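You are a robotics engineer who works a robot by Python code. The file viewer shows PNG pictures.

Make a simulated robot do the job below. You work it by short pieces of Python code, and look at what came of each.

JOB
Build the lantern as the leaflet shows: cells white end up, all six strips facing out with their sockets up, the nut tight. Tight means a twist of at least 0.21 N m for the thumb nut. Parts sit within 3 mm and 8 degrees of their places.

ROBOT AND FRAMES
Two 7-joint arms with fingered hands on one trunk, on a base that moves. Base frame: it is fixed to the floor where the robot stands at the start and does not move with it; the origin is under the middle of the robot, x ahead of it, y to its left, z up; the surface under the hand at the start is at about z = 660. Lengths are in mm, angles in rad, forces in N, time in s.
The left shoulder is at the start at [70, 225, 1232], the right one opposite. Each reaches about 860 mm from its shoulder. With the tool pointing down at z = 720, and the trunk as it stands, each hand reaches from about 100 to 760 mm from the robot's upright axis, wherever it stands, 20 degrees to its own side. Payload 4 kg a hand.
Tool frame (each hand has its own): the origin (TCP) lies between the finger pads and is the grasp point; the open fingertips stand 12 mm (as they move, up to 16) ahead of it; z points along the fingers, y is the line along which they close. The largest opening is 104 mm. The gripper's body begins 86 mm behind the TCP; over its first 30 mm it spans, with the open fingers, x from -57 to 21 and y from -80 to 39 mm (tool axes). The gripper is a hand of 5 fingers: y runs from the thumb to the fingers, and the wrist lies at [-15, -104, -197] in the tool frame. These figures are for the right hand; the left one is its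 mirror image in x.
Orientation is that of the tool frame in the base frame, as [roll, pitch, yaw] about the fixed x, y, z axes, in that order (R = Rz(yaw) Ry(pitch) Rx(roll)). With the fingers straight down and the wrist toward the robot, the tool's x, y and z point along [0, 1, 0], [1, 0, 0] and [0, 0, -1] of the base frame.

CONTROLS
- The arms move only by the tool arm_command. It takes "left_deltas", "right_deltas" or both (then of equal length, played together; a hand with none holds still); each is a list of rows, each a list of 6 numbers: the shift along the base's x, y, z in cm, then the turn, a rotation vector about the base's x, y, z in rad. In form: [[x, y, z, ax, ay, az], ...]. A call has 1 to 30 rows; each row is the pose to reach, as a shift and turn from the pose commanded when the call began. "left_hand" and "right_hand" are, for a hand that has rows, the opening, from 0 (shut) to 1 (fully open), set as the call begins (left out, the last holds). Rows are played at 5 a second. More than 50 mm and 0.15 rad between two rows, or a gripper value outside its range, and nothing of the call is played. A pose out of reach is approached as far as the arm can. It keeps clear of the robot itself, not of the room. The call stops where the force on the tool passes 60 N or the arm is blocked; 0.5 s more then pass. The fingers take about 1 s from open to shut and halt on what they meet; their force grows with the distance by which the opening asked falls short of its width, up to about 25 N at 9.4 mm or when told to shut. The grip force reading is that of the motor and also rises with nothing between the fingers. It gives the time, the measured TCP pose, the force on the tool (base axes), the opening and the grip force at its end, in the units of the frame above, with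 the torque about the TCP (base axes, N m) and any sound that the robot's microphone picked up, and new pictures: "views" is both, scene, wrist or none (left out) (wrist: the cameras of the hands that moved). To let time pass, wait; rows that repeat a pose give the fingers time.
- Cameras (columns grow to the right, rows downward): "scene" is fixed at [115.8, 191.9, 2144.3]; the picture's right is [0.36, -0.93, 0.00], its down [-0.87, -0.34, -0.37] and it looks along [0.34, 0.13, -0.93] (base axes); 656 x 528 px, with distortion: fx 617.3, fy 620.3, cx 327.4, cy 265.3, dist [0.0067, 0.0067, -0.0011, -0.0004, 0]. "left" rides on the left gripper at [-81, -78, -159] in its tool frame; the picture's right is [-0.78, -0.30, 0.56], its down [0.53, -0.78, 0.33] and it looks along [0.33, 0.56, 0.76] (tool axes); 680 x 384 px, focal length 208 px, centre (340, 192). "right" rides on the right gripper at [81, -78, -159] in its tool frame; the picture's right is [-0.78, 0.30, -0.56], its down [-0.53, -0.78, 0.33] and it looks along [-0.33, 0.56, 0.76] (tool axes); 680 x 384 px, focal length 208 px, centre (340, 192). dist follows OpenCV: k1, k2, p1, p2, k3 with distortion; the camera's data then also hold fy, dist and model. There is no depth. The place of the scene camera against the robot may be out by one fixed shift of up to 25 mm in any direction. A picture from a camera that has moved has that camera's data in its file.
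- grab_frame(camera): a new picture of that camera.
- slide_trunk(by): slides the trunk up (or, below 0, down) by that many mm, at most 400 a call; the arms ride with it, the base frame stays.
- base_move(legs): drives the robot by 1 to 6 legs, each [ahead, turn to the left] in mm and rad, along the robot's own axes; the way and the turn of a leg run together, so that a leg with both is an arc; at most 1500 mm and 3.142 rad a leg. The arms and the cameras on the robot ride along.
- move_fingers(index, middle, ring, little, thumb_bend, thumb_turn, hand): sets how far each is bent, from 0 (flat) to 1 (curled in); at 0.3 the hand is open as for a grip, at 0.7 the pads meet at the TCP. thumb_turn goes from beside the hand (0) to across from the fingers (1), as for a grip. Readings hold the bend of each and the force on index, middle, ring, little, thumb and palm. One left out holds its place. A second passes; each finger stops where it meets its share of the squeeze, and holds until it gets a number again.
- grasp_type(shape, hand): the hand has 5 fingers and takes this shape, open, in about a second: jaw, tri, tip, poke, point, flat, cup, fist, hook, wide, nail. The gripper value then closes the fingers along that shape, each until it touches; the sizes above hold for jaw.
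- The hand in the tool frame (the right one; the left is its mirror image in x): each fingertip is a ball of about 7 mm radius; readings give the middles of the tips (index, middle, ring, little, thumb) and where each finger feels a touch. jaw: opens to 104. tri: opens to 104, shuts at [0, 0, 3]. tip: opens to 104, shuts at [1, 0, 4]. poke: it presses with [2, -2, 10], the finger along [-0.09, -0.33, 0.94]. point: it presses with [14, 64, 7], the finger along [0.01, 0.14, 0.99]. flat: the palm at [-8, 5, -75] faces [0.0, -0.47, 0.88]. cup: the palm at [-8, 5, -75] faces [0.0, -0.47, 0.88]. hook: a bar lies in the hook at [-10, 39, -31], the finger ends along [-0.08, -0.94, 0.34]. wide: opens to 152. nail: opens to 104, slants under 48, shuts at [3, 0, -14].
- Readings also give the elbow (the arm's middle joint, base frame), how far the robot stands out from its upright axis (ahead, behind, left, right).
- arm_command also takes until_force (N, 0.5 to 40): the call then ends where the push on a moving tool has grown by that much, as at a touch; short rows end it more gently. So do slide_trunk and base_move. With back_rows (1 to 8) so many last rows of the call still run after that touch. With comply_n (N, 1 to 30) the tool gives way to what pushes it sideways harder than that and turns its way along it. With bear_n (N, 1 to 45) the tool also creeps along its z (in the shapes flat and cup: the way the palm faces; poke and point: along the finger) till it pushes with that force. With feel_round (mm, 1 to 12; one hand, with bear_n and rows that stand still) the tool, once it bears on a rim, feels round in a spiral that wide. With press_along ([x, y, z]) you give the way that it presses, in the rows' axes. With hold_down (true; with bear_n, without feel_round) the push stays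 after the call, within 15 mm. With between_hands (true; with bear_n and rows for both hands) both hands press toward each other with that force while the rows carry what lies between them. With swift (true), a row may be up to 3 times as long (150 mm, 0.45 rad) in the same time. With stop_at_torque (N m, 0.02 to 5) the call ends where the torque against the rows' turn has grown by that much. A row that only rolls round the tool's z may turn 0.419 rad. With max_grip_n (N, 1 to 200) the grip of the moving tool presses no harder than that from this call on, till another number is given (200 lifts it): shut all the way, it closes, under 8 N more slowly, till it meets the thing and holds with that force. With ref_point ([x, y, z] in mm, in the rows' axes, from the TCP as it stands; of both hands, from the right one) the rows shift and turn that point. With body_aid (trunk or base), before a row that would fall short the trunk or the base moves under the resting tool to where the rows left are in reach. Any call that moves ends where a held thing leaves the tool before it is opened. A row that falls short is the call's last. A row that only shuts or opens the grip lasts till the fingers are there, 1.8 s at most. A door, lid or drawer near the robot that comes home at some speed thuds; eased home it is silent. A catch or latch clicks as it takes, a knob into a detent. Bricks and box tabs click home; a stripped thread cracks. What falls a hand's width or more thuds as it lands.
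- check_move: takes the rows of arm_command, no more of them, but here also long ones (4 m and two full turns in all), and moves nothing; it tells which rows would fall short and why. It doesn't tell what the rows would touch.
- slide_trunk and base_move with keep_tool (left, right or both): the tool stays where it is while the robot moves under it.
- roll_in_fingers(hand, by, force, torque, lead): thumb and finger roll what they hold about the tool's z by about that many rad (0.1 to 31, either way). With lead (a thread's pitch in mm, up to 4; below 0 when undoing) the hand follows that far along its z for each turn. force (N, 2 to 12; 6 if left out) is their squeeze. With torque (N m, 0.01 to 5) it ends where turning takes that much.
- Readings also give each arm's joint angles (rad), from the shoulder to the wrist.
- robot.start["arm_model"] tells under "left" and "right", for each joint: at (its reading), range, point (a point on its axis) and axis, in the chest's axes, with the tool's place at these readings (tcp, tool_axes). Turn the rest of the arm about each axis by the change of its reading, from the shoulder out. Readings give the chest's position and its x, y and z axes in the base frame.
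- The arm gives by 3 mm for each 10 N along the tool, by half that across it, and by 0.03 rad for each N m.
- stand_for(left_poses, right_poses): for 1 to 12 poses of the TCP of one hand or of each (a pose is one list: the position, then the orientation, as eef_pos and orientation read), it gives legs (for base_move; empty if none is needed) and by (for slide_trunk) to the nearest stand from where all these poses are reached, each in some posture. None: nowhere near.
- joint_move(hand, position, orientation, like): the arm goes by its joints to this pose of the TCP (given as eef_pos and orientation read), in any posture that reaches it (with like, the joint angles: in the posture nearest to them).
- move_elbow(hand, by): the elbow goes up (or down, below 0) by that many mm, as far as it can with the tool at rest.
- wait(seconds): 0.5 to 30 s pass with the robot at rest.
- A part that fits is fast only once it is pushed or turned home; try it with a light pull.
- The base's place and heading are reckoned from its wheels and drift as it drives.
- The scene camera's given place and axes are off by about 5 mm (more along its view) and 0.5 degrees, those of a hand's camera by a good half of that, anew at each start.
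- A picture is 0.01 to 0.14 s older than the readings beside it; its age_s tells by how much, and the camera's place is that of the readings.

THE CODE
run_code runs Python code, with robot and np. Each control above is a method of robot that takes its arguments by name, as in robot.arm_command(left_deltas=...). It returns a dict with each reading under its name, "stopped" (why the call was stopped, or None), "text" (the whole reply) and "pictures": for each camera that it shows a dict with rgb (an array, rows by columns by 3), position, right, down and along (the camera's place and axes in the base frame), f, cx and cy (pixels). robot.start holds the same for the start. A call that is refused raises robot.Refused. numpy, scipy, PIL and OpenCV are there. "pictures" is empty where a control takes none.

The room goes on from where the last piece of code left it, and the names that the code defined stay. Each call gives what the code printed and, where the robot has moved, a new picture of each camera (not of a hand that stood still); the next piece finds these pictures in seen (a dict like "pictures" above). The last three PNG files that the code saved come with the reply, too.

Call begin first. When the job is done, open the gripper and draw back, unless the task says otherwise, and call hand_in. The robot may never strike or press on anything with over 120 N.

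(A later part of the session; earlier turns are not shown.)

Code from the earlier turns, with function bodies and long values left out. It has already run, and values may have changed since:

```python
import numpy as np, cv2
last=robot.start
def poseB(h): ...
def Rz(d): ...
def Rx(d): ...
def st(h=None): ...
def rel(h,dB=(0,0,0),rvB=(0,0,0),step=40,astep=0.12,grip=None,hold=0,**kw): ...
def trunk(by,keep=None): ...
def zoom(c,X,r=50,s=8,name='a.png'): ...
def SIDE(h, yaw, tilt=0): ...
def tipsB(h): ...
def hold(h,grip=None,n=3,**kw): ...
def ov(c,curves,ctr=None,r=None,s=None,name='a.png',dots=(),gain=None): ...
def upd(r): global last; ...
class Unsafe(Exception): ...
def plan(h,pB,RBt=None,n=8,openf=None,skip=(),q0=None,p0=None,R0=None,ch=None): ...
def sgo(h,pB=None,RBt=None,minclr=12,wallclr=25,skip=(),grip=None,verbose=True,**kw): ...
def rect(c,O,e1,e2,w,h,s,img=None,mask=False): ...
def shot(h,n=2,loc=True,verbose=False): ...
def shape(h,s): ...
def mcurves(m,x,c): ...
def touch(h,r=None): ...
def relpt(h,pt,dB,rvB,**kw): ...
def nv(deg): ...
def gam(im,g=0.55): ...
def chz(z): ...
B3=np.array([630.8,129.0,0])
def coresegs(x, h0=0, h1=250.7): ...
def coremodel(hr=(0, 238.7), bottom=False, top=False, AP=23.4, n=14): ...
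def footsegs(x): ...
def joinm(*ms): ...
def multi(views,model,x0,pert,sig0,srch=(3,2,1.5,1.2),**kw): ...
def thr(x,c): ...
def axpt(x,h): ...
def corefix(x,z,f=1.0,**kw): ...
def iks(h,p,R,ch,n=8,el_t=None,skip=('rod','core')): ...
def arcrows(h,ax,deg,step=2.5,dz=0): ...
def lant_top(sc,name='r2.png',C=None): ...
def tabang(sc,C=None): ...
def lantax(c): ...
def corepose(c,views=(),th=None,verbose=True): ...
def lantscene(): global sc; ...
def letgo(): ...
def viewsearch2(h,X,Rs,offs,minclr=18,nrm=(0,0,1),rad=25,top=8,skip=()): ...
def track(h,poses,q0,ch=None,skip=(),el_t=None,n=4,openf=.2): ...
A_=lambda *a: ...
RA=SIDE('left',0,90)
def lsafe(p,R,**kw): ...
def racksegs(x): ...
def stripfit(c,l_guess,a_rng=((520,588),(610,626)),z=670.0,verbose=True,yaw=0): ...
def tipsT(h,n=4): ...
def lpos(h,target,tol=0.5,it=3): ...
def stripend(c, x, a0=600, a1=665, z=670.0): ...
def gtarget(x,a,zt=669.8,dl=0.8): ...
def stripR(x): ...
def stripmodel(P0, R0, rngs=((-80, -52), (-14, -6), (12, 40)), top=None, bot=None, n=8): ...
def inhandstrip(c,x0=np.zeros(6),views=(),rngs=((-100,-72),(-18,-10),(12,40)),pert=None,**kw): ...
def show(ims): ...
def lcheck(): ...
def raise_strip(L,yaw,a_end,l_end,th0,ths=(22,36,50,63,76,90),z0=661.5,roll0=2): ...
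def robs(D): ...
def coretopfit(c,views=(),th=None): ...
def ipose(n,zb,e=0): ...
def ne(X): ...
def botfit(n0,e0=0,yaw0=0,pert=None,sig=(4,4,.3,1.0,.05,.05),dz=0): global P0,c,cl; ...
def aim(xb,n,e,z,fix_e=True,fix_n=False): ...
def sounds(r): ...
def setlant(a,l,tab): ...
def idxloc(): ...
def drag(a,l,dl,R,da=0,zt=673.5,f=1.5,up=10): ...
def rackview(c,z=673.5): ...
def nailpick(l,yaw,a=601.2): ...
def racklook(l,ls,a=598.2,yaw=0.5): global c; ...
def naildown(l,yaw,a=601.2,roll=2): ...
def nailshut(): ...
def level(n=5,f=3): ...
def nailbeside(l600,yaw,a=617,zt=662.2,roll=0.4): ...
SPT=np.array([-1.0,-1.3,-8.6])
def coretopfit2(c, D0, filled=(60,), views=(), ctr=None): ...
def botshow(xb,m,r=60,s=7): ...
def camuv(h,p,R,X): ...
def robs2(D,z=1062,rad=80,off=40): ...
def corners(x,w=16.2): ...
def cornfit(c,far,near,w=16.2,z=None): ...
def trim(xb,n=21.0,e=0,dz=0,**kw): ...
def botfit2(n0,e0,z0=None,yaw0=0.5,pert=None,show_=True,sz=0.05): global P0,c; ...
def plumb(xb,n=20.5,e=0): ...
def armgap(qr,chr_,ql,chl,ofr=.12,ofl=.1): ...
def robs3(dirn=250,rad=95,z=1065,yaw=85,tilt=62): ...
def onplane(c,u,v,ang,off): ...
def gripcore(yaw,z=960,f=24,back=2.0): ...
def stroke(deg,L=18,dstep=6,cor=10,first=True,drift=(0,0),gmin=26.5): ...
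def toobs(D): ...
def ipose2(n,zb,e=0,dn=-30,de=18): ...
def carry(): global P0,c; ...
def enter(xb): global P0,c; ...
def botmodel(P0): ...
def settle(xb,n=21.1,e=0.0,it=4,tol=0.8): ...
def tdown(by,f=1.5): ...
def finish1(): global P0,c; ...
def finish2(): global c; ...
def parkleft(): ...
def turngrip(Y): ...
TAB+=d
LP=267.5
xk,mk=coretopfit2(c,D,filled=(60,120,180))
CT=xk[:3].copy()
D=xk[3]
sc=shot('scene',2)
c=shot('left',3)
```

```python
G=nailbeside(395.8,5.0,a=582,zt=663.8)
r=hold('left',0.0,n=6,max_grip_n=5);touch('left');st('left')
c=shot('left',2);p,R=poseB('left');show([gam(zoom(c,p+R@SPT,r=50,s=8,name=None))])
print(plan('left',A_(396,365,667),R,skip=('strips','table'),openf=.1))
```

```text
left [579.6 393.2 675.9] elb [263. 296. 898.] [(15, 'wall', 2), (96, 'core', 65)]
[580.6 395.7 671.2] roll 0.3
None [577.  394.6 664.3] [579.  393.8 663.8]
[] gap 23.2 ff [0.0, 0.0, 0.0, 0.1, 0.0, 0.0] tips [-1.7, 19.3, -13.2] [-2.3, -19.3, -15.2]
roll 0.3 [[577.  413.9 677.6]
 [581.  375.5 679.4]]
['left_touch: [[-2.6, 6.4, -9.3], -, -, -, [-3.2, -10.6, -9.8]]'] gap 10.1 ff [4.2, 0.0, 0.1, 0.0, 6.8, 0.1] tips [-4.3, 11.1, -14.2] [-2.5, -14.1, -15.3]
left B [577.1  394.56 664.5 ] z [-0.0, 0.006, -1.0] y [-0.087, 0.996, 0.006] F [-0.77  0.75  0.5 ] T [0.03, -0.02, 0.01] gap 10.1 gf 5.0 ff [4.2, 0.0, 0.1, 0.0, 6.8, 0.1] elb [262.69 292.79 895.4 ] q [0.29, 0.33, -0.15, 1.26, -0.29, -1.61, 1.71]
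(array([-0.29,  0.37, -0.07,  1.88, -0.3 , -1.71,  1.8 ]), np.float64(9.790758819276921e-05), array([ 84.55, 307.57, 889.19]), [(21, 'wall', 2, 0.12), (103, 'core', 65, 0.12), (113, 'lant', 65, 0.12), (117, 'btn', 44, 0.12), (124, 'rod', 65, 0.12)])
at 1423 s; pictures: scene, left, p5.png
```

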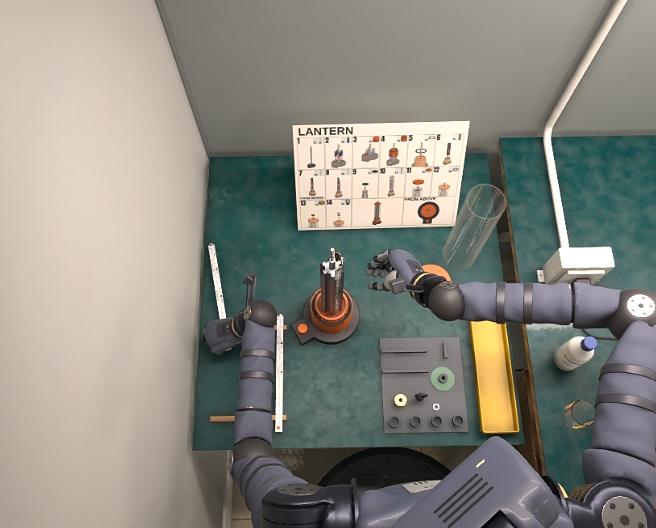

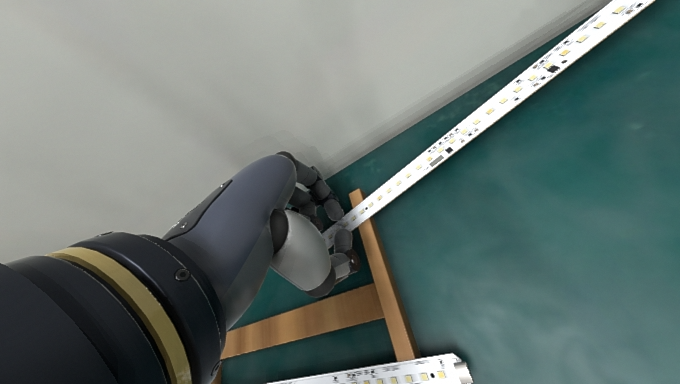

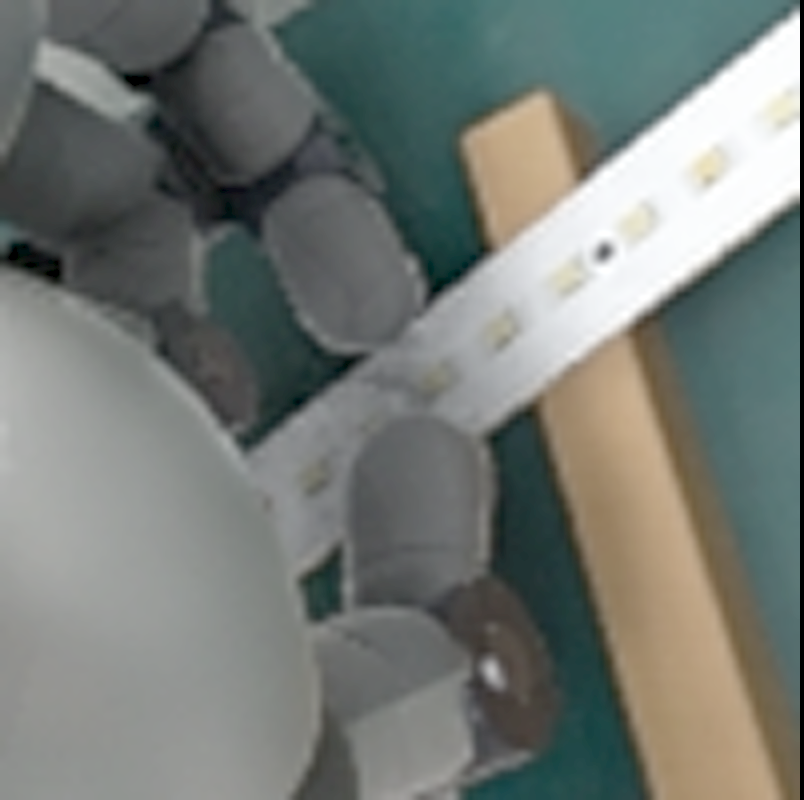

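```python
p,R=poseB('left');P0=p+R@SPT
r=relpt('left',P0,[-15,-8,1.5],np.radians([0,0,-9]),step=4,astep=0.03,until_force=3);touch('left')
p,R=poseB('left')
r=sgo('left',A_(480,374,p[2]),R,skip=('strips','table'),minclr=5,wallclr=5,step=8,until_force=3);touch('left');print(lcheck())
c=shot('left',2);show([gam(rect(c,A_(780,450,673.5),A_(0,-1,0),A_(-1,0,0),200,380,2.2))])
```

```text
['left_touch: [[-2.7, 5.3, -8.7], -, -, -, [-4.8, -9.6, -9.3]]'] gap 10.1 ff [3.9, 0.0, 0.0, 0.0, 7.7, 0.0] tips [-4.3, 11.1, -14.2] [-2.5, -14.1, -15.3]
left [480.3 374.1 664.4] elb [155. 318. 885.] [(40, 'wall', 2), (115, 'lant', 51)]
['left_touch: [[-0.6, 6.4, -8.9], -, -, -, [-4.5, -8.7, -10.3]]'] gap 10.1 ff [3.9, 0.0, 0.0, 0.0, 8.4, 0.1] tips [-4.3, 11.1, -14.2] [-2.5, -14.1, -15.3]
[154.56 318.32 885.3 ]
at 1428 s; pictures: scene, left, p6.png
```

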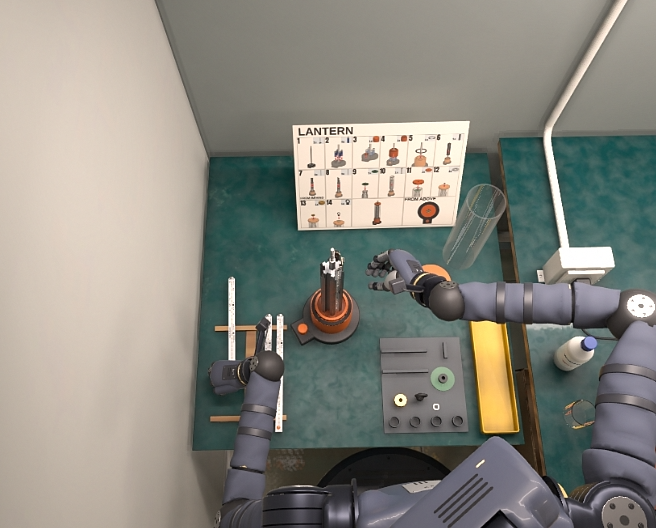

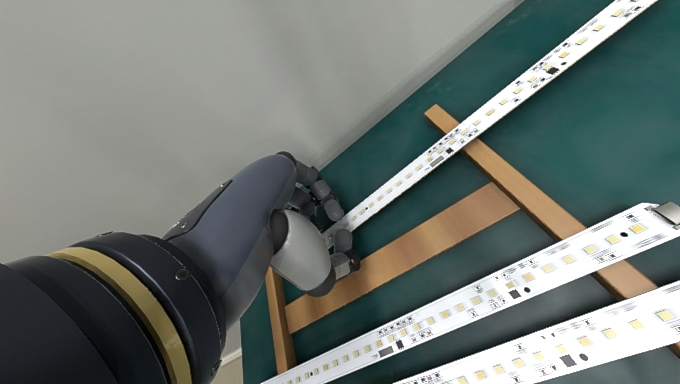

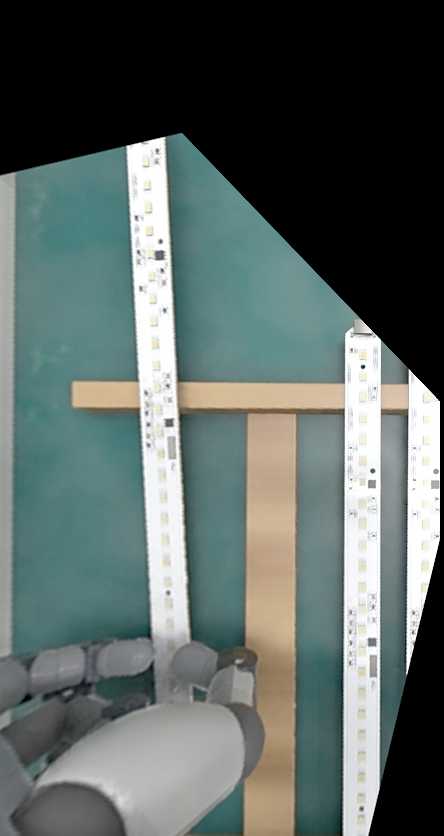

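```python
upd(robot.move_elbow(hand='left',by=-15));print(lcheck())
p,R=poseB('left')
r=sgo('left',A_(440,368,668.5),R,skip=('strips','table'),minclr=5,wallclr=5,step=8,until_force=3);print(lcheck())
r=sgo('left',A_(397.5,364,668.5),R,skip=('strips','table'),minclr=5,wallclr=5,step=5,until_force=2);print(lcheck());touch('left')
if not r['stopped']:
    r=rel('left',[0,0,-5],step=1,until_force=1.5);print(poseB('left')[0].round(1))
    r=hold('left',0.22,n=4);touch('left');sounds(r)
    rel('left',[0,0,25],step=8)
    o=racklook(372,[(370,1)],a=598,yaw=0)
```

```text
[147.16 285.14 870.9 ]
left [438.3 371.4 666.8] elb [108. 281. 872.] [(44, 'wall', 2), (131, 'lant', 51)]
[108.11 281.44 872.5 ]
left [398.8 361.2 672.6] elb [ 66. 276. 882.] [(53, 'wall', 2), (151, 'lant', 51)]
[ 65.67 275.57 882.  ]
['left_touch: [[-0.9, 5.8, -9.4], -, -, -, [-3.9, -8.7, -10.0]]'] gap 9.9 ff [4.6, 0.0, 0.1, 0.0, 11.2, 0.0] tips [-4.3, 11.1, -14.2] [-3.2, -14.0, -15.0]
[398.5 362.2 666.2]
[] gap 24.2 ff [0.0, 0.1, 0.1, 0.0, 0.0, 0.0] tips [-1.9, 18.7, -13.9] [-2.2, -20.3, -15.4]
left [596.  369.9 689.9] elb [272. 257. 884.] [(39, 'wall', 2), (67, 'core', 65)]
strip [371.81   0.66  16.85] score 11
at 1446 s; pictures: scene, left, p0.png
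```

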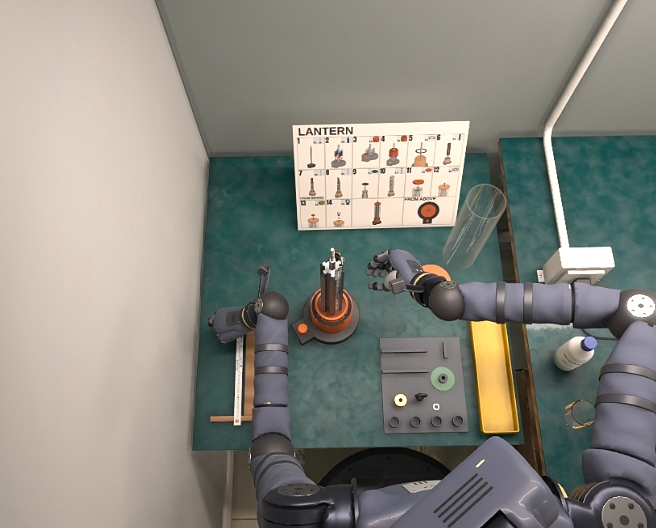

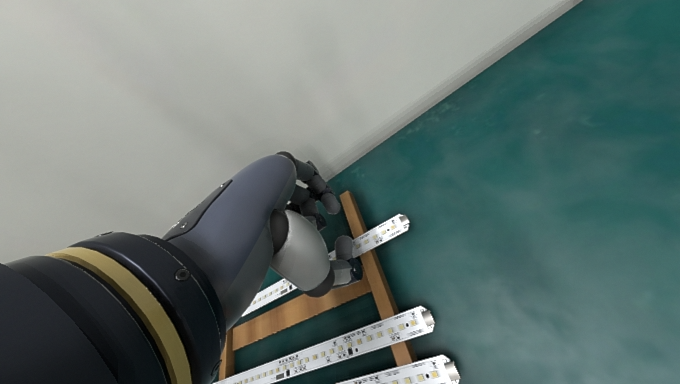

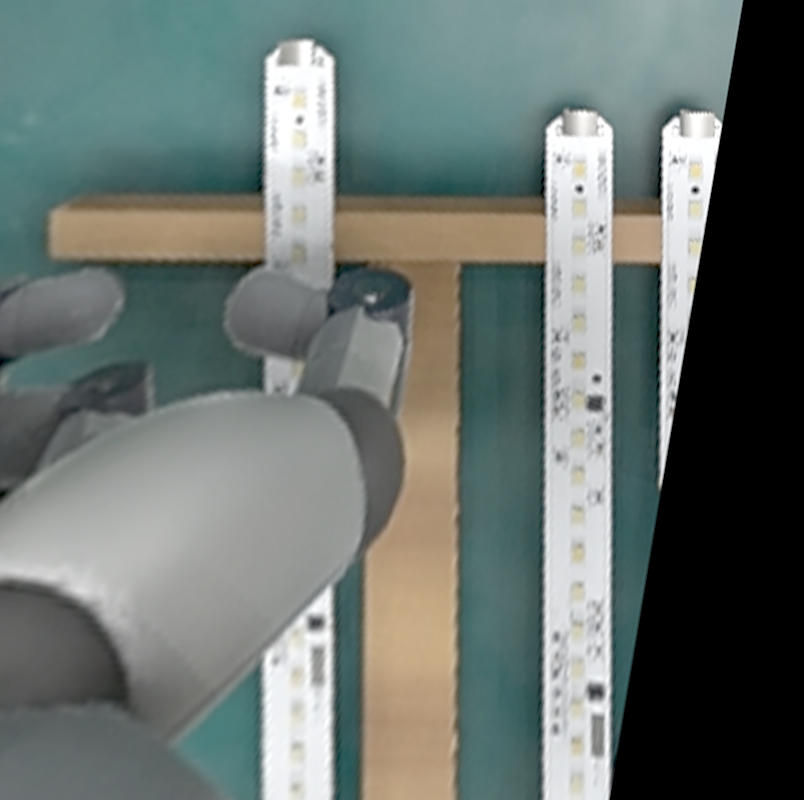

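```python
G=nailbeside(355.0,1.0,a=634.0)
r=hold('left',0.0,n=6,max_grip_n=5);touch('left');st('left')
r=rel('left',[0,0,5],step=3,hold=1);touch('left')
def watch(n=10,amp=3):
    for k in range(n):
        r=rel('left',[0,0,amp*(-1)**k],step=3)
        print(r['clock'] if 'clock' in r else '',r['left_finger_gap'],r['left_finger_force'],r['left_finger forces'][0],r['left_finger forces'][4],r['left_bend'],[x for x in r['text'].split('\n') if 'left_touch' in x])
        if r['stopped']:break
watch(10)
```

```text
left [633.8 357.7 673.8] elb [310. 255. 904.] [(51, 'wall', 2), (52, 'core', 65)]
[630.  355.1 672.2] roll 0.3
None [630.6 356.2 662.1] [631.  355.4 662.2]
[] gap 24.2 ff [0.0, 0.0, 0.0, 0.0, 0.1, 0.0] tips [-1.9, 18.7, -13.9] [-2.2, -20.3, -15.4]
roll 0.3 [[632.2 374.8 676.1]
 [633.1 335.8 677.4]]
['left_touch: [[-2.2, 6.2, -10.5], -, -, -, [-3.7, -10.2, -8.3]]'] gap 9.4 ff [6.1, 0.1, 0.1, 0.1, 5.2, 0.0] tips [-4.3, 10.7, -14.1] [-2.9, -14.3, -14.4]
left B [630.55 356.3  662.2 ] z [-0.001, 0.006, -1.0] y [-0.015, 1.0, 0.006] F [-0.65  0.27  0.3 ] T [0.01, -0.0, 0.02] gap 9.4 gf 5.0 ff [6.1, 0.1, 0.1, 0.1, 5.2, 0.0] elb [309.31 253.67 906.  ] q [0.44, 0.21, -0.15, 1.05, -0.4, -1.53, 1.66]
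['left_touch: [[-1.7, 6.0, -9.5], -, -, -, [-1.8, -9.4, -7.3]]'] gap 9.3 ff [7.2, 0.0, 0.0, 0.1, 4.9, 0.1] tips [-4.3, 10.7, -14.1] [-2.9, -14.3, -14.4]
1455.8 9.3 4.3 7.2 5.0 [0.74, 1.0, 1.0, 1.0, 0.5, 1.0] ['left_touch: [[-1.6, 6.7, -10.6], -, -, -, [-1.2, -9.9, -7.4]]']
1456.4 9.3 5.3 7.2 4.8 [0.74, 1.0, 1.0, 1.0, 0.5, 1.0] ['left_touch: [[-2.6, 5.8, -10.1], -, -, -, [-2.5, -10.3, -7.2]]']
1456.9 9.2 5.0 7.6 5.2 [0.74, 1.0, 1.0, 1.0, 0.5, 1.0] ['left_touch: [[-2.5, 5.1, -8.7], -, -, -, [-1.7, -8.8, -8.4]]']
1457.4 9.1 4.8 7.7 4.9 [0.74, 1.0, 1.0, 1.0, 0.5, 1.0] ['left_touch: [[-1.0, 7.2, -9.3], -, -, -, [-3.2, -9.7, -7.9]]']
1457.9 9.1 5.0 7.9 4.9 [0.74, 1.0, 1.0, 1.0, 0.5, 1.0] ['left_touch: [[-1.2, 7.3, -8.9], -, -, -, [-4.1, -8.8, -7.9]]']
1458.5 9.1 4.8 7.8 4.9 [0.74, 1.0, 1.0, 1.0, 0.5, 1.0] ['left_touch: [[-1.1, 6.6, -8.7], -, -, -, [-2.9, -8.7, -8.0]]']
1459.0 9.3 4.8 8.5 5.9 [0.74, 1.0, 1.0, 1.0, 0.5, 1.0] ['left_touch: [[-1.4, 7.4, -9.0], -, -, -, [-3.0, -8.0, -7.9]]']
1459.7 9.4 5.1 8.4 5.9 [0.74, 1.0, 1.0, 1.0, 0.5, 1.0] ['left_touch: [[-1.4, 7.5, -9.4], -, -, -, [-3.1, -9.1, -7.9]]']
1460.3 9.4 4.9 8.6 5.9 [0.74, 1.0, 1.0, 1.0, 0.5, 1.0] ['left_touch: [[-0.9, 6.8, -9.2], -, -, -, [-3.2, -9.5, -7.9]]']
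1460.8 9.4 4.9 8.7 5.9 [0.74, 1.0, 1.0, 1.0, 0.5, 1.0] ['left_touch: [[-1.0, 6.5, -9.4], -, -, -, [-3.4, -9.5, -8.4]]']
at 1461 s; pictures: scene, left
```

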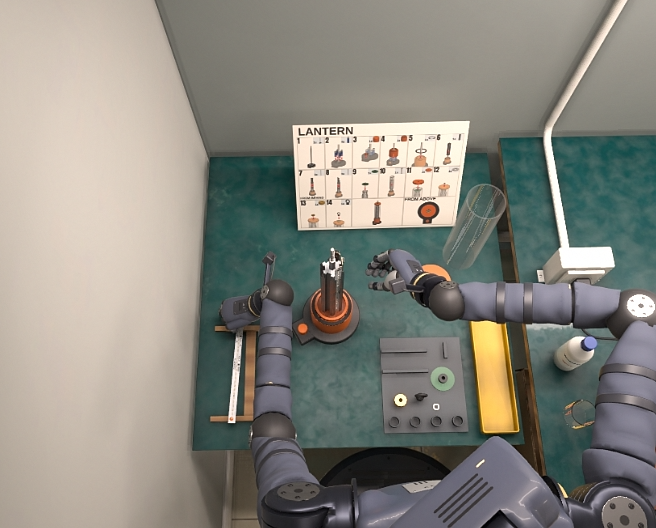

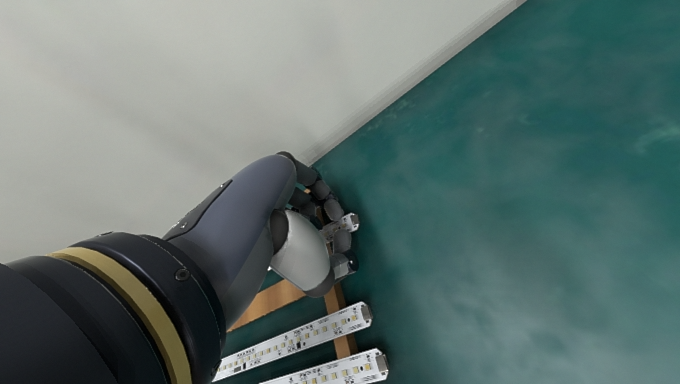

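```python
def raise_strip(L,yaw,a_end,l_end,th0,ths=(10,22,32,42,52,63,76,90),z0=664,roll0=-0.4):
    p,R=poseB('left');P0=p+R@SPT
    for th in ths:
        s=(th-th0)/(90-th0);R1=SIDE('left',yaw,90-th)@Rx(roll0*(1-s))
        P1=A_(P0[0]+(a_end-P0[0])*s,P0[1]+(l_end-P0[1])*s,z0+L*np.sin(np.radians(th))+(4 if th>70 else 0)+(6 if th<25 else 0))
        r=sgo('left',P1-R1@SPT,R1,minclr=5,wallclr=3,skip=('strips','table'),step=8,astep=0.04,verbose=False)
        e=lcheck();print(th,poseB('left')[0].round(),'elb',e.round(),last['left_finger_gap'],last['left_finger_force'],last['left_finger forces'],[x for x in r['text'].split('\n') if 'left_touch' in x])
        if last['left_finger forces'][0]<2:raise Unsafe('lost')
        if e[1]>325:upd(robot.move_elbow(hand='left',by=-30));print(' elbow',lcheck().round())
raise_strip(LP,3,580,355,2)
watch(6)
```

```text
10 [627. 357. 708.] elb [276. 261. 889.] 9.4 4.9 [9.1, 0.0, 0.1, 0.0, 5.9, 0.1] ['left_touch: [[-0.8, 7.0, -9.0], -, -, -, [-1.9, -9.2, -8.1]]']
22 [622. 355. 762.] elb [238. 266. 879.] 9.4 5.2 [9.6, 0.1, 0.1, 0.0, 5.9, 0.1] ['left_touch: [[-0.8, 6.9, -8.7], -, -, -, [-2.5, -9.8, -8.4]]']
32 [618. 355. 799.] elb [209. 276. 874.] 9.4 5.1 [7.9, 0.0, 0.0, 0.0, 4.4, 0.0] ['left_touch: [[-1.3, 6.2, -8.9], -, -, -, [-3.2, -10.1, -7.0]]']
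42 [616. 357. 836.] elb [184. 275. 871.] 8.5 4.4 [8.6, 0.1, 0.0, 0.0, 4.0, 0.0] ['left_touch: [[-2.0, 6.1, -9.7], -, -, -, [-6.1, -9.7, -7.8]]']
52 [608. 356. 867.] elb [160. 278. 869.] 8.4 5.2 [8.2, 0.1, 0.0, 0.1, 4.1, 0.0] ['left_touch: [[-1.7, 6.4, -8.8], -, -, -, [-6.2, -10.1, -6.6]]']
63 [602. 355. 898.] elb [135. 273. 868.] 8.4 5.0 [7.7, 0.0, 0.1, 0.1, 4.1, 0.0] ['left_touch: [[-2.0, 5.9, -8.9], -, -, -, [-4.5, -10.2, -7.0]]']
76 [597. 357. 925.] elb [112. 262. 873.] 8.4 5.0 [7.3, 0.0, 0.0, 0.0, 4.1, 0.0] ['left_touch: [[-2.2, 6.1, -9.0], -, -, -, [-4.9, -9.9, -7.2]]']
90 [588. 355. 936.] elb [ 92. 252. 871.] 8.4 4.6 [9.0, 0.1, 0.0, 0.1, 5.6, 0.0] ['left_touch: [[-1.0, 7.2, -8.1], -, -, -, [-0.4, -8.3, -8.3]]']
1473.7 8.4 4.6 9.1 5.6 [0.74, 1.0, 1.0, 1.0, 0.5, 1.0] ['left_touch: [[-2.2, 7.5, -8.2], -, -, -, [-1.2, -9.2, -8.1]]']
1474.2 8.4 5.0 9.0 5.6 [0.74, 1.0, 1.0, 1.0, 0.5, 1.0] ['left_touch: [[-3.0, 6.9, -7.7], -, -, -, [-1.3, -9.0, -7.7]]']
1474.7 8.4 5.1 9.0 5.6 [0.74, 1.0, 1.0, 1.0, 0.5, 1.0] ['left_touch: [[-2.5, 6.7, -7.8], -, -, -, [-1.0, -9.1, -8.1]]']
1475.2 8.4 5.2 9.0 5.6 [0.74, 1.0, 1.0, 1.0, 0.5, 1.0] ['left_touch: [[-2.7, 6.0, -7.8], -, -, -, [-1.1, -8.5, -8.5]]']
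1475.8 8.4 5.0 9.0 5.6 [0.74, 1.0, 1.0, 1.0, 0.5, 1.0] ['left_touch: [[-2.9, 6.3, -8.0], -, -, -, [-1.0, -8.4, -7.6]]']
1476.4 8.4 4.9 9.2 5.6 [0.74, 1.0, 1.0, 1.0, 0.5, 1.0] ['left_touch: [[-3.1, 6.6, -6.8], -, -, -, [-0.3, -8.6, -8.4]]']
at 1476 s; pictures: scene, left
```

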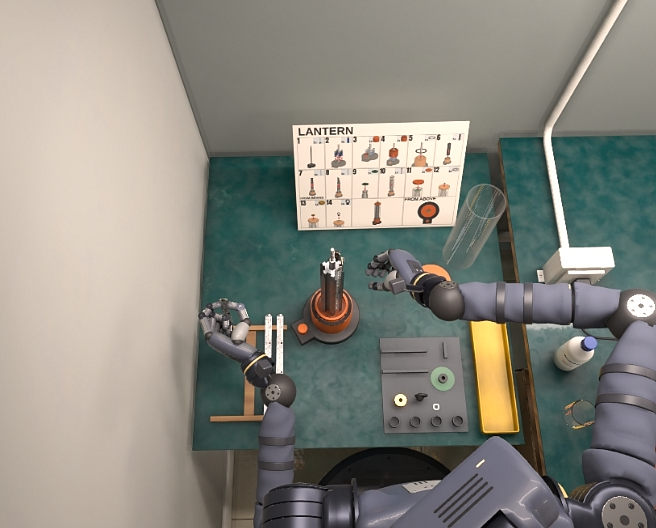

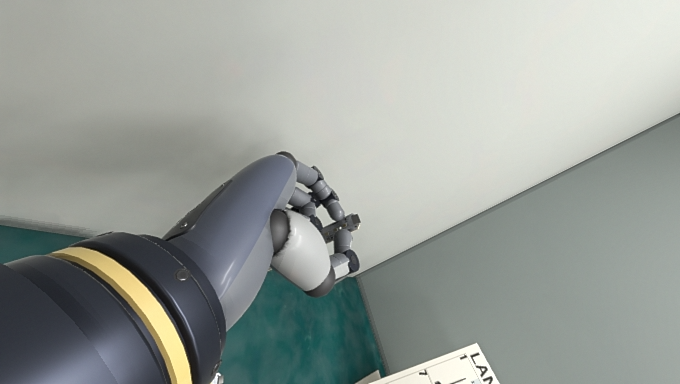

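```python
def held():
    if last['left_finger forces'][0]<1.5:raise Unsafe('lost')
def carry(dn=-22,de=18):
    global c,P0
    sgo('left',A_(590,270,LP+1022),SIDE('left',-8,0),step=12,astep=0.04,wallclr=20);held()
    sgo('left',*ipose2(62,1018,-15,dn,de),step=10,astep=0.04,wallclr=20);held()
    if lcheck()[1]>320:upd(robot.move_elbow(hand='left',by=-30));print(lcheck())
    sgo('left',*ipose2(38,1015,-3,dn,de),step=6,astep=0.04,wallclr=20,until_force=3);touch('left')
    c=shot('right',2);p,R=poseB('left');P0=p+R@SPT;print(ne(P0))
    show([ov(c,[np.array([P0-[0,0,LP-30],P0-[0,0,LP]])],ctr=(110,110),r=110,s=4,name=None,gain=0.7)])
trunk(1436-last['chest position'][2],'right');touch('left');held()
sgo('right',*robs2(D),minclr=15,step=20,astep=0.08,until_force=4);held()
c=shot('right',3);xk,mk=coretopfit2(c,D,filled=(60,120,180),ctr=CT);CT=xk[:3].copy();D=xk[3]
carry()
```

```text
>> stopped: the held thing left the tool; the commanded pose is now the measured one
trunk the held thing left the tool; the commanded pose is now the measured one 1230.9
[] gap 0.0 ff [0.0, 0.1, 0.0, 0.0, 0.0, 0.0] tips [-3.8, 4.2, -13.2] [-2.0, -8.3, -15.3]
Traceback (most recent call last):
  File "code321", line 11, in <module>
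    trunk(1436-last['chest position'][2],'right');touch('left');held()
                                                                ~~~~^^
  File "code321", line 2, in held
    if last['left_finger forces'][0]<1.5:raise Unsafe('lost')
                                         ^^^^^^^^^^^^^^^^^^^^
Unsafe: lost
at 1478 s; pictures: scene, left
```

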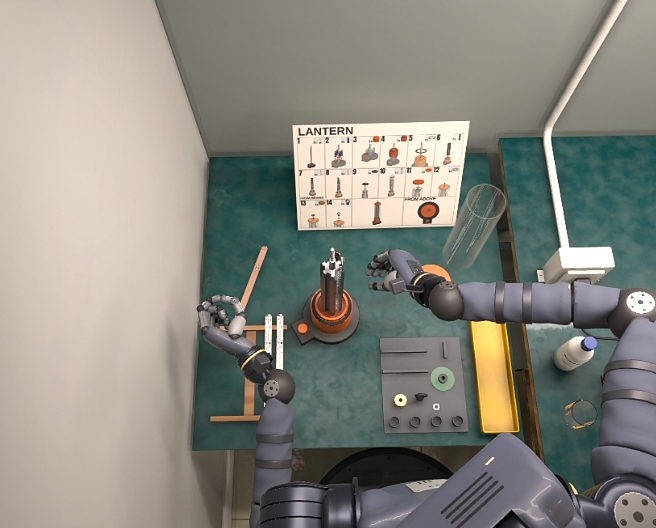

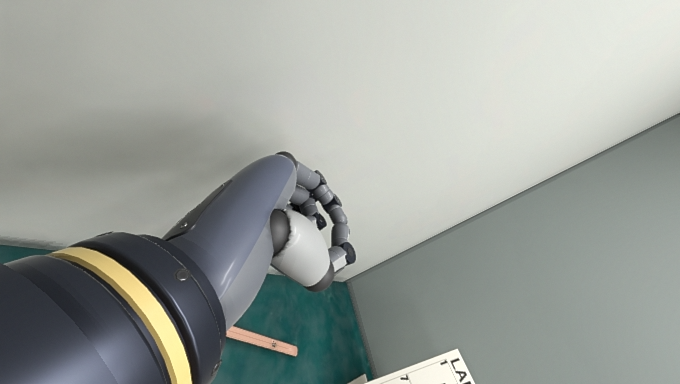

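```python
sounds(last);print([x for x in last['text'].split('\n') if 'sound' in x or 'thud' in x])
hold('left',0.22,n=3)
trunk(1190-last['chest position'][2],'right')
sgo('left',A_(570,345,850),SIDE('left',-2,45),wallclr=15);print(lcheck())
sgo('left',A_(581,375,720),Rz(-8)@Rx(0.4)@RA,skip=('strips','table'),minclr=10,wallclr=10)
c=shot('left',3);sc=shot('scene',2)
show([gam(rect(c,A_(860,450,668),A_(0,-1,0),A_(-1,0,0),220,360,2.4)),gam(rect(sc,A_(860,450,665),A_(0,-1,0),A_(-1,0,0),220,360,2.4))])
```

```text
[]
trunk None 1191.4
left [569.5 346.  848.7] elb [128. 316. 887.] [(63, 'wall', 2), (130, 'core', 51)]
[128.22 315.55 886.7 ]
left [583.6 374.2 719.9] elb [245. 320. 898.] [(37, 'wall', 2), (90, 'core', 65)]
at 1485 s; pictures: scene, left, p1.png
```

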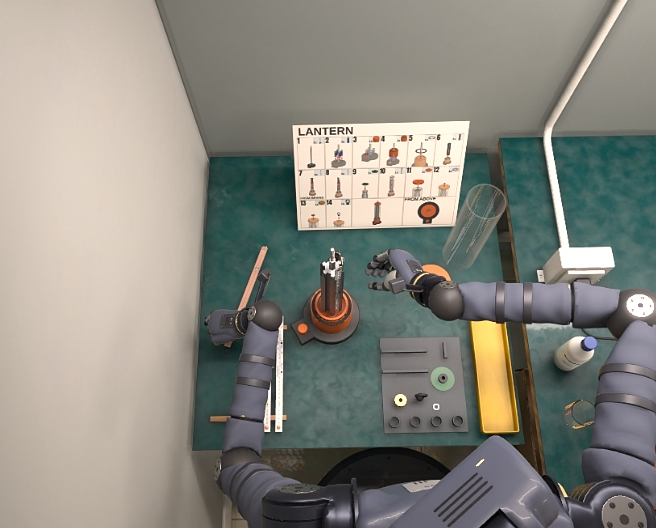

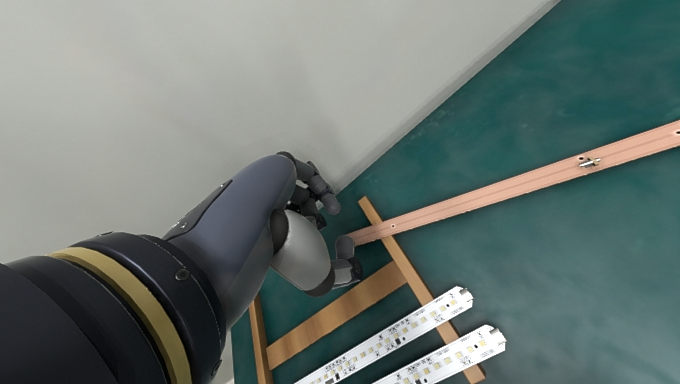

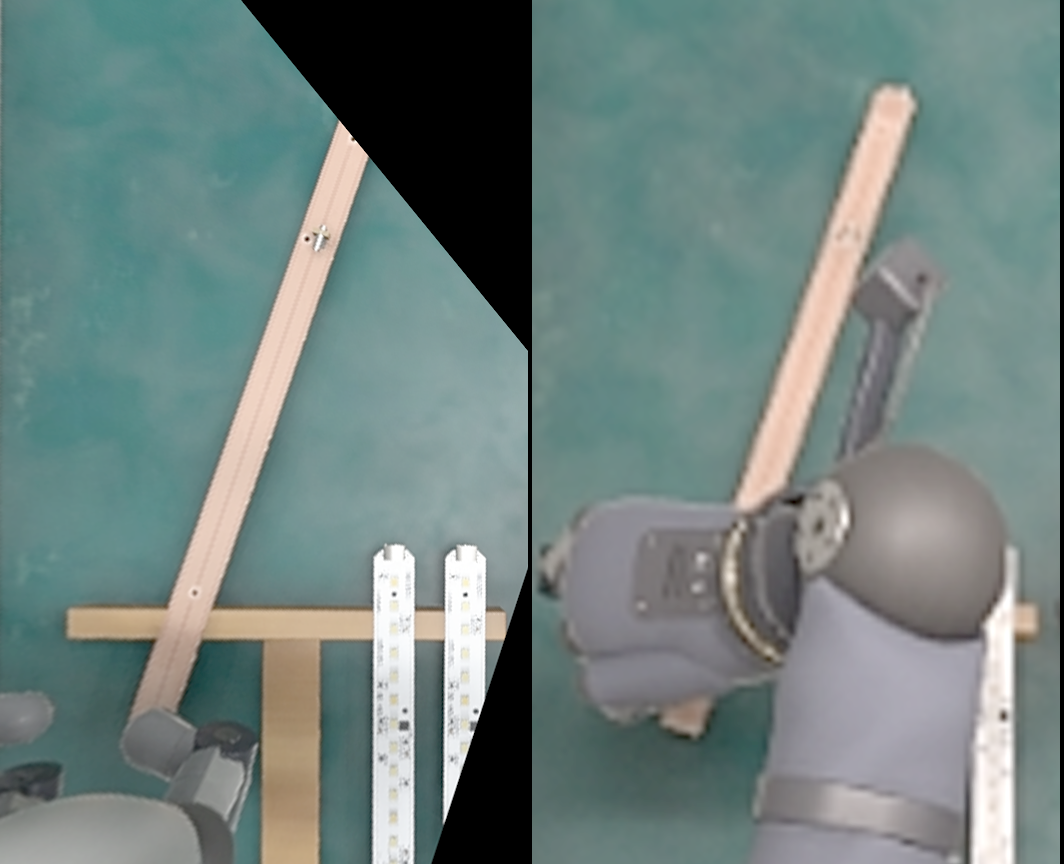

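```python
upd(robot.move_elbow(hand='left',by=-20));print(lcheck())
x=stripfit(c,371,a_rng=((575,594),(610,640)),z=673.3,yaw=-18.5)
l582=x[0]-18*np.tan(np.radians(x[1]));print(l582)
G=nailbeside(l582+18*np.tan(np.radians(-13)),-13,a=582,zt=663.6);print(lcheck())
r=hold('left',0.0,n=6,max_grip_n=5);touch('left');st('left')
c=shot('left',2);p,R=poseB('left');show([gam(zoom(c,p+R@SPT,r=50,s=8,name=None))])
```

```text
[241.44 273.75 882.9 ]
strip [371.24 -19.84  17.46] score 36
377.73025456950904
left [577.7 377.6 674.5] elb [226. 279. 881.] [(32, 'wall', 22), (100, 'core', 51)]
[579.  380.1 671.1] roll 0.6
None [578.4 376.1 665. ] [579.  378.3 663.6]
[] gap 23.2 ff [0.1, 0.0, 0.0, 0.0, 0.0, 0.0] tips [-3.8, 18.8, -13.3] [-3.1, -19.0, -15.9]
roll 0.6 [[586.3 393.4 678.5]
 [577.1 356.7 680.7]]
[230.15 276.02 882.4 ]
['left_touch: [[-2.7, 6.8, -10.3], -, -, -, [-2.1, -9.3, -9.0]]'] gap 10.9 ff [6.2, 0.0, 0.0, 0.0, 4.9, 0.0] tips [-4.8, 11.8, -13.5] [-3.3, -14.3, -15.2]
left B [578.35 376.08 665.4 ] z [0.001, 0.011, -1.0] y [0.225, 0.974, 0.011] F [-0.52  0.32  1.4 ] T [0.02, -0.01, -0.02] gap 10.9 gf 4.2 ff [6.2, 0.0, 0.0, 0.0, 4.9, 0.0] elb [230.15 276.02 882.4 ] q [0.18, 0.27, -0.06, 1.4, -0.37, -1.44, 1.4]
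at 1494 s; pictures: scene, left, p2.png
```

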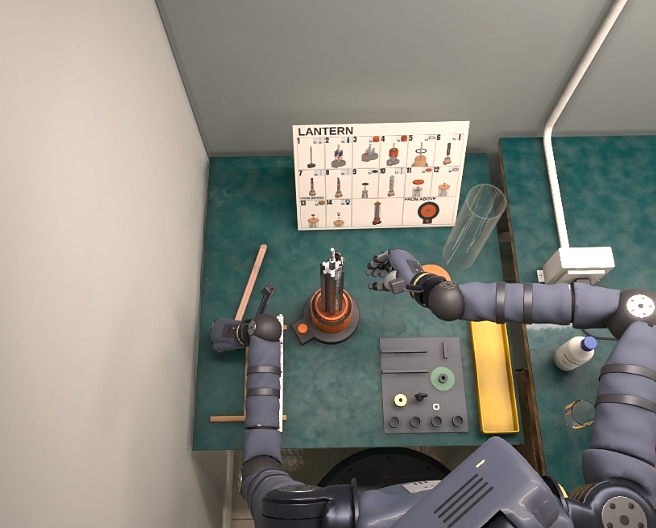

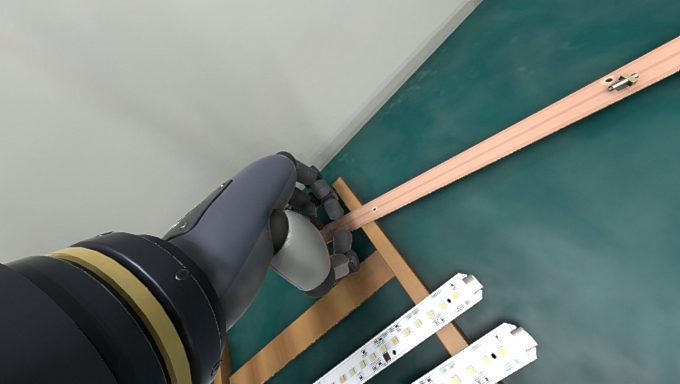

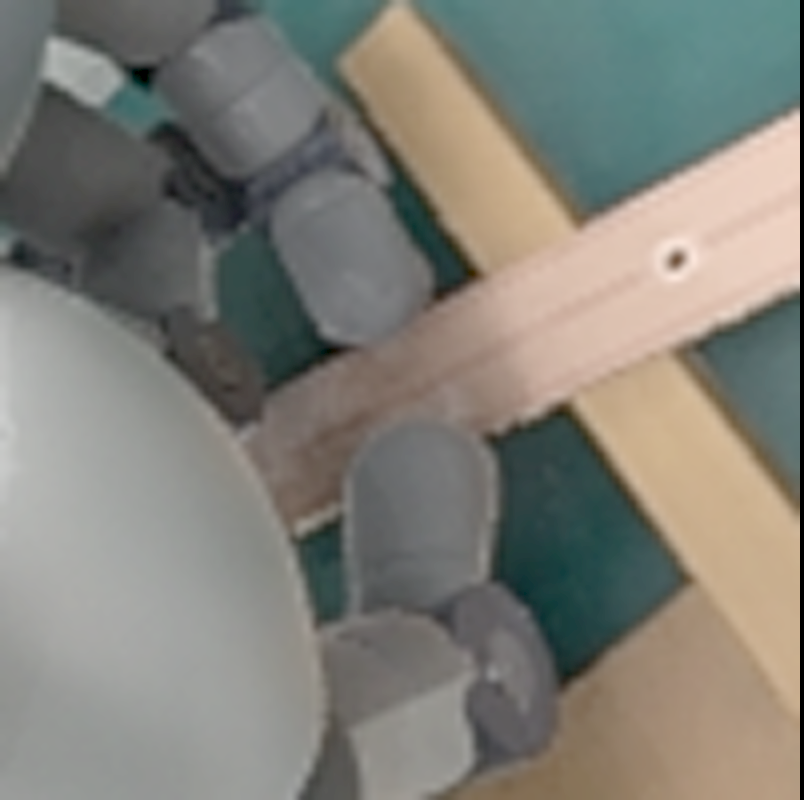

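```python
p,R=poseB('left');P0=p+R@SPT
r=relpt('left',P0,[-12,-3,2],np.radians([0,0,17]),step=4,astep=0.03,until_force=3);touch('left');held()
p,R=poseB('left')
r=sgo('left',A_(480,372,p[2]),R,skip=('strips','table'),minclr=5,wallclr=5,step=8,until_force=3);touch('left');print(lcheck());held()
if lcheck()[1]>300:upd(robot.move_elbow(hand='left',by=-15));print(lcheck())
r=sgo('left',A_(425,370,668.5),R,skip=('strips','table'),minclr=5,wallclr=5,step=8,until_force=3);print(lcheck());held()
c=shot('left',2);show([gam(rect(c,A_(700,450,673.5),A_(0,-1,0),A_(-1,0,0),200,380,2.2))])
```

```text
['left_touch: [[-2.5, 6.5, -11.0], -, -, -, [-4.6, -8.9, -8.4]]'] gap 10.7 ff [5.2, 0.0, 0.0, 0.0, 4.3, 0.0] tips [-4.8, 11.8, -13.5] [-3.3, -14.3, -15.2]
left [479.3 372.4 665.9] elb [161. 273. 867.] [(41, 'wall', 2), (120, 'lant', 51)]
['left_touch: [[-1.8, 6.2, -10.1], -, -, -, [0.1, -8.8, -6.5]]'] gap 9.8 ff [6.2, 0.0, 0.0, 0.0, 4.4, 0.0] tips [-4.6, 11.1, -13.6] [-3.6, -15.2, -14.9]
[161.2  272.75 866.7 ]
left [425.3 369.2 668.8] elb [108. 277. 874.] [(43, 'wall', 2), (141, 'lant', 51)]
[108.21 276.96 873.9 ]
at 1502 s; pictures: scene, left, p3.png
```

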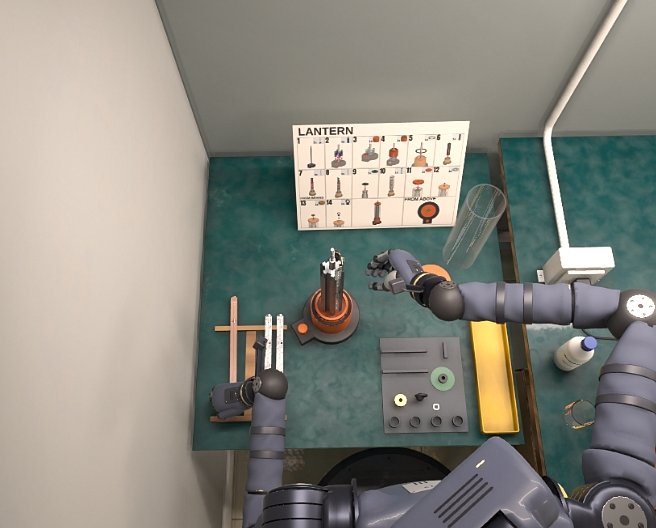

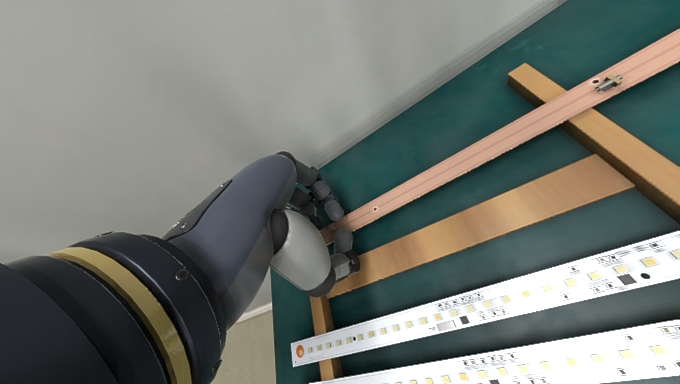

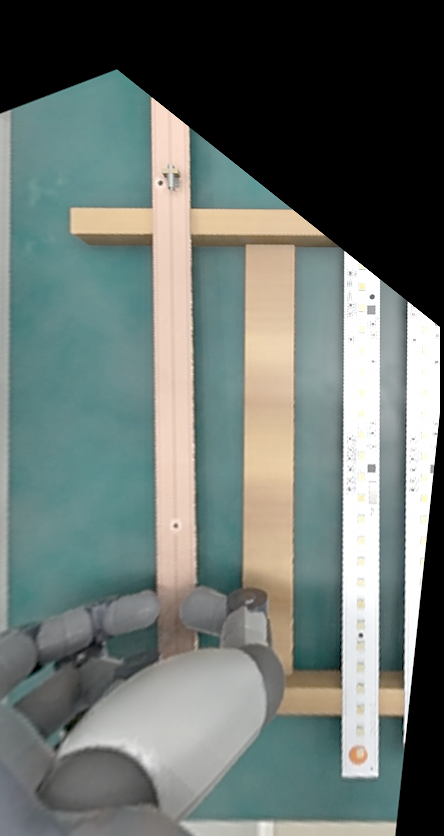

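```python
p,R=poseB('left')
r=sgo('left',A_(378.5,370,669.5),R,skip=('strips','table'),minclr=5,wallclr=5,step=5,until_force=2.5);print(lcheck());touch('left');held()
if not r['stopped']:
    r=rel('left',[0,0,-6],step=1,until_force=1.5);print(poseB('left')[0].round(1))
    r=hold('left',0.22,n=4);touch('left');sounds(r)
    rel('left',[0,0,25],step=8)
    sgo('left',A_(480,385,705),Rz(0)@Rx(0.4)@RA,skip=('strips','table'),minclr=5,wallclr=5,step=15)
    c=shot('left',3);x=stripfit(c,371,a_rng=((490,560),(560,620)),z=673.3,yaw=0)
    show([gam(rect(c,A_(680,450,673.5),A_(0,-1,0),A_(-1,0,0),200,360,2.2))])
```

```text
left [377.7 369.  669.9] elb [ 61. 278. 888.] [(42, 'wall', 2), (169, 'lant', 51)]
[ 60.64 278.07 887.5 ]
['left_touch: [[-1.0, 5.9, -10.2], -, -, -, [0.7, -8.7, -6.7]]'] gap 10.1 ff [6.8, 0.0, 0.0, 0.0, 4.4, 0.0] tips [-3.5, 11.8, -13.9] [-3.1, -14.5, -15.3]
  >> stopped in row 6 (left hand): the force on the tool changed by as much as was asked; the commanded pose now lies on the row's line, as far along as the tool got
[379.  370.3 665.7]
[] gap 23.4 ff [0.0, 0.0, 0.0, 0.0, 0.1, 0.0] tips [-2.9, 18.6, -14.1] [-2.4, -20.7, -14.8]
left [480.9 385.  704.9] elb [158. 291. 876.] [(23, 'wall', 2), (134, 'core', 51)]
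strip [371.45   1.09  16.66] score 36
at 1512 s; pictures: scene, left, p4.png
```

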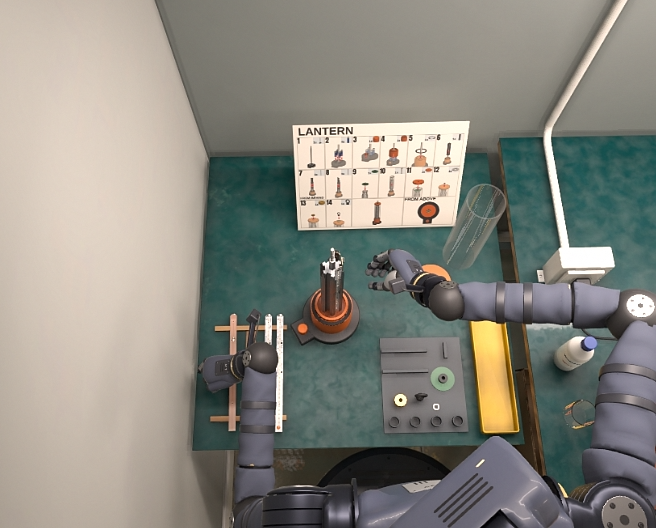

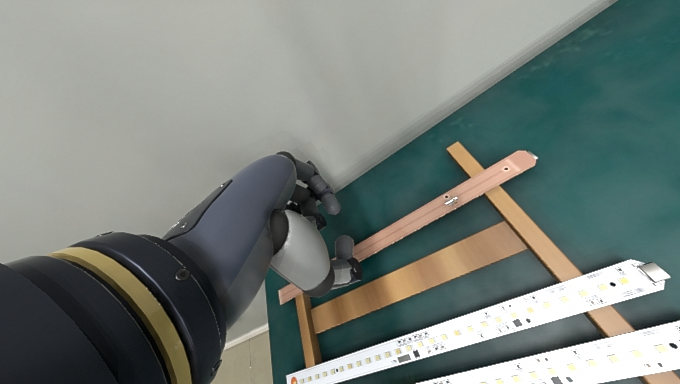

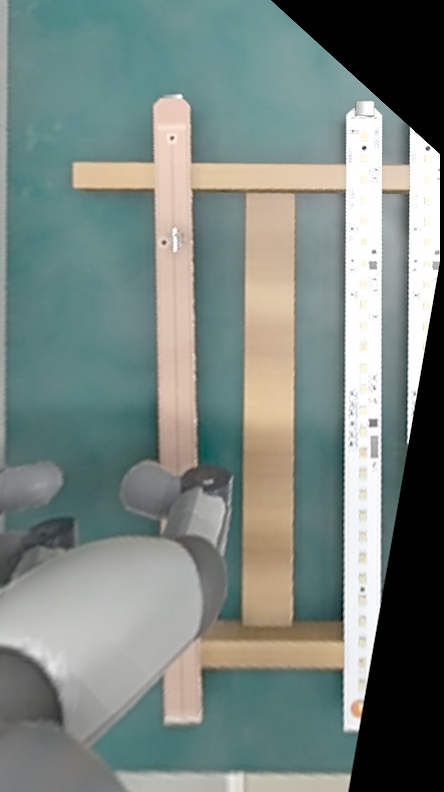

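```python
sgo('left',A_(490,365,720),Rz(1)@Rx(0)@RA,skip=('strips','table'),minclr=5,wallclr=5,step=15)
```

```text
left [490.1 363.8 718.3] elb [167. 279. 872.] [(44, 'wall', 2), (113, 'core', 51)]
at 1512 s; pictures: scene, left
```

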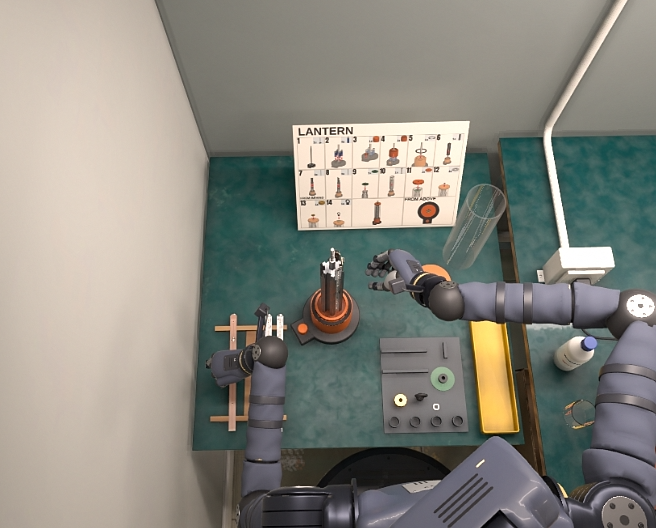

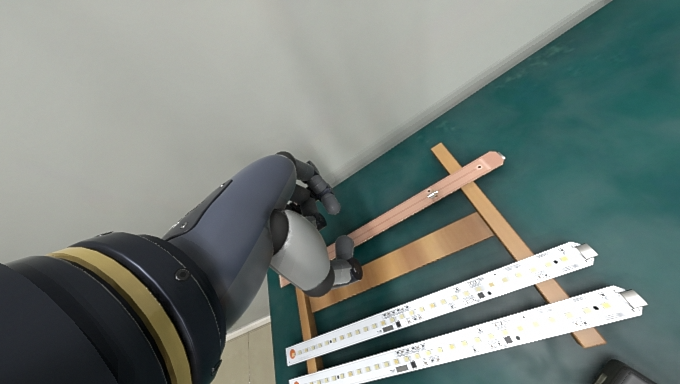

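```python
shape('left','tip');r=hold('left',0.23,n=5);touch('left')
p,R=poseB('left');TL=(tipsB('left')-p)@R;print(TL.round(1))
Rf=Rz(1)@Rx(-11)@RA;mid=(TL[0]+TL[4])/2
G=A_(490,369.4,672.2)-Rf@mid;print(G,(G+TL@Rf.T).round(1))
print(plan('left',G,Rf,skip=('strips',),openf=.23))
```

```text
[] gap 24.6 ff [0.0, 0.0, 0.1, 0.0, 0.0, 0.0] tips [-0.1, 17.8, 4.0] [0.4, -19.7, 3.1]
[[ -0.1  17.8   4. ]
 [  9.   -4.4 -47.2]
 [ 23.9  -7.3 -56.8]
 [ 36.7  -8.1 -62.7]
 [  0.4 -19.7   3.1]]
[490.12 371.01 675.5 ] [[489.9 387.7 668.2]
 [481.  375.5 722.7]
 [466.2 374.3 732.7]
 [453.4 374.4 738.6]
 [490.1 351.1 676.2]]
(array([-0.02,  0.27,  0.11,  1.68, -0.18, -1.65,  1.48]), np.float64(2.385108555566273e-05), array([167.12, 280.4 , 872.94]), [(1, 'table', 6, 1.0), (31, 'wall', 2, 1.0), (116, 'core', 51, 0.12), (135, 'btn', 30, 0.5), (136, 'rod', 51, 0.12), (144, 'lant', 51, 0.38)])
at 1516 s; pictures: scene
```

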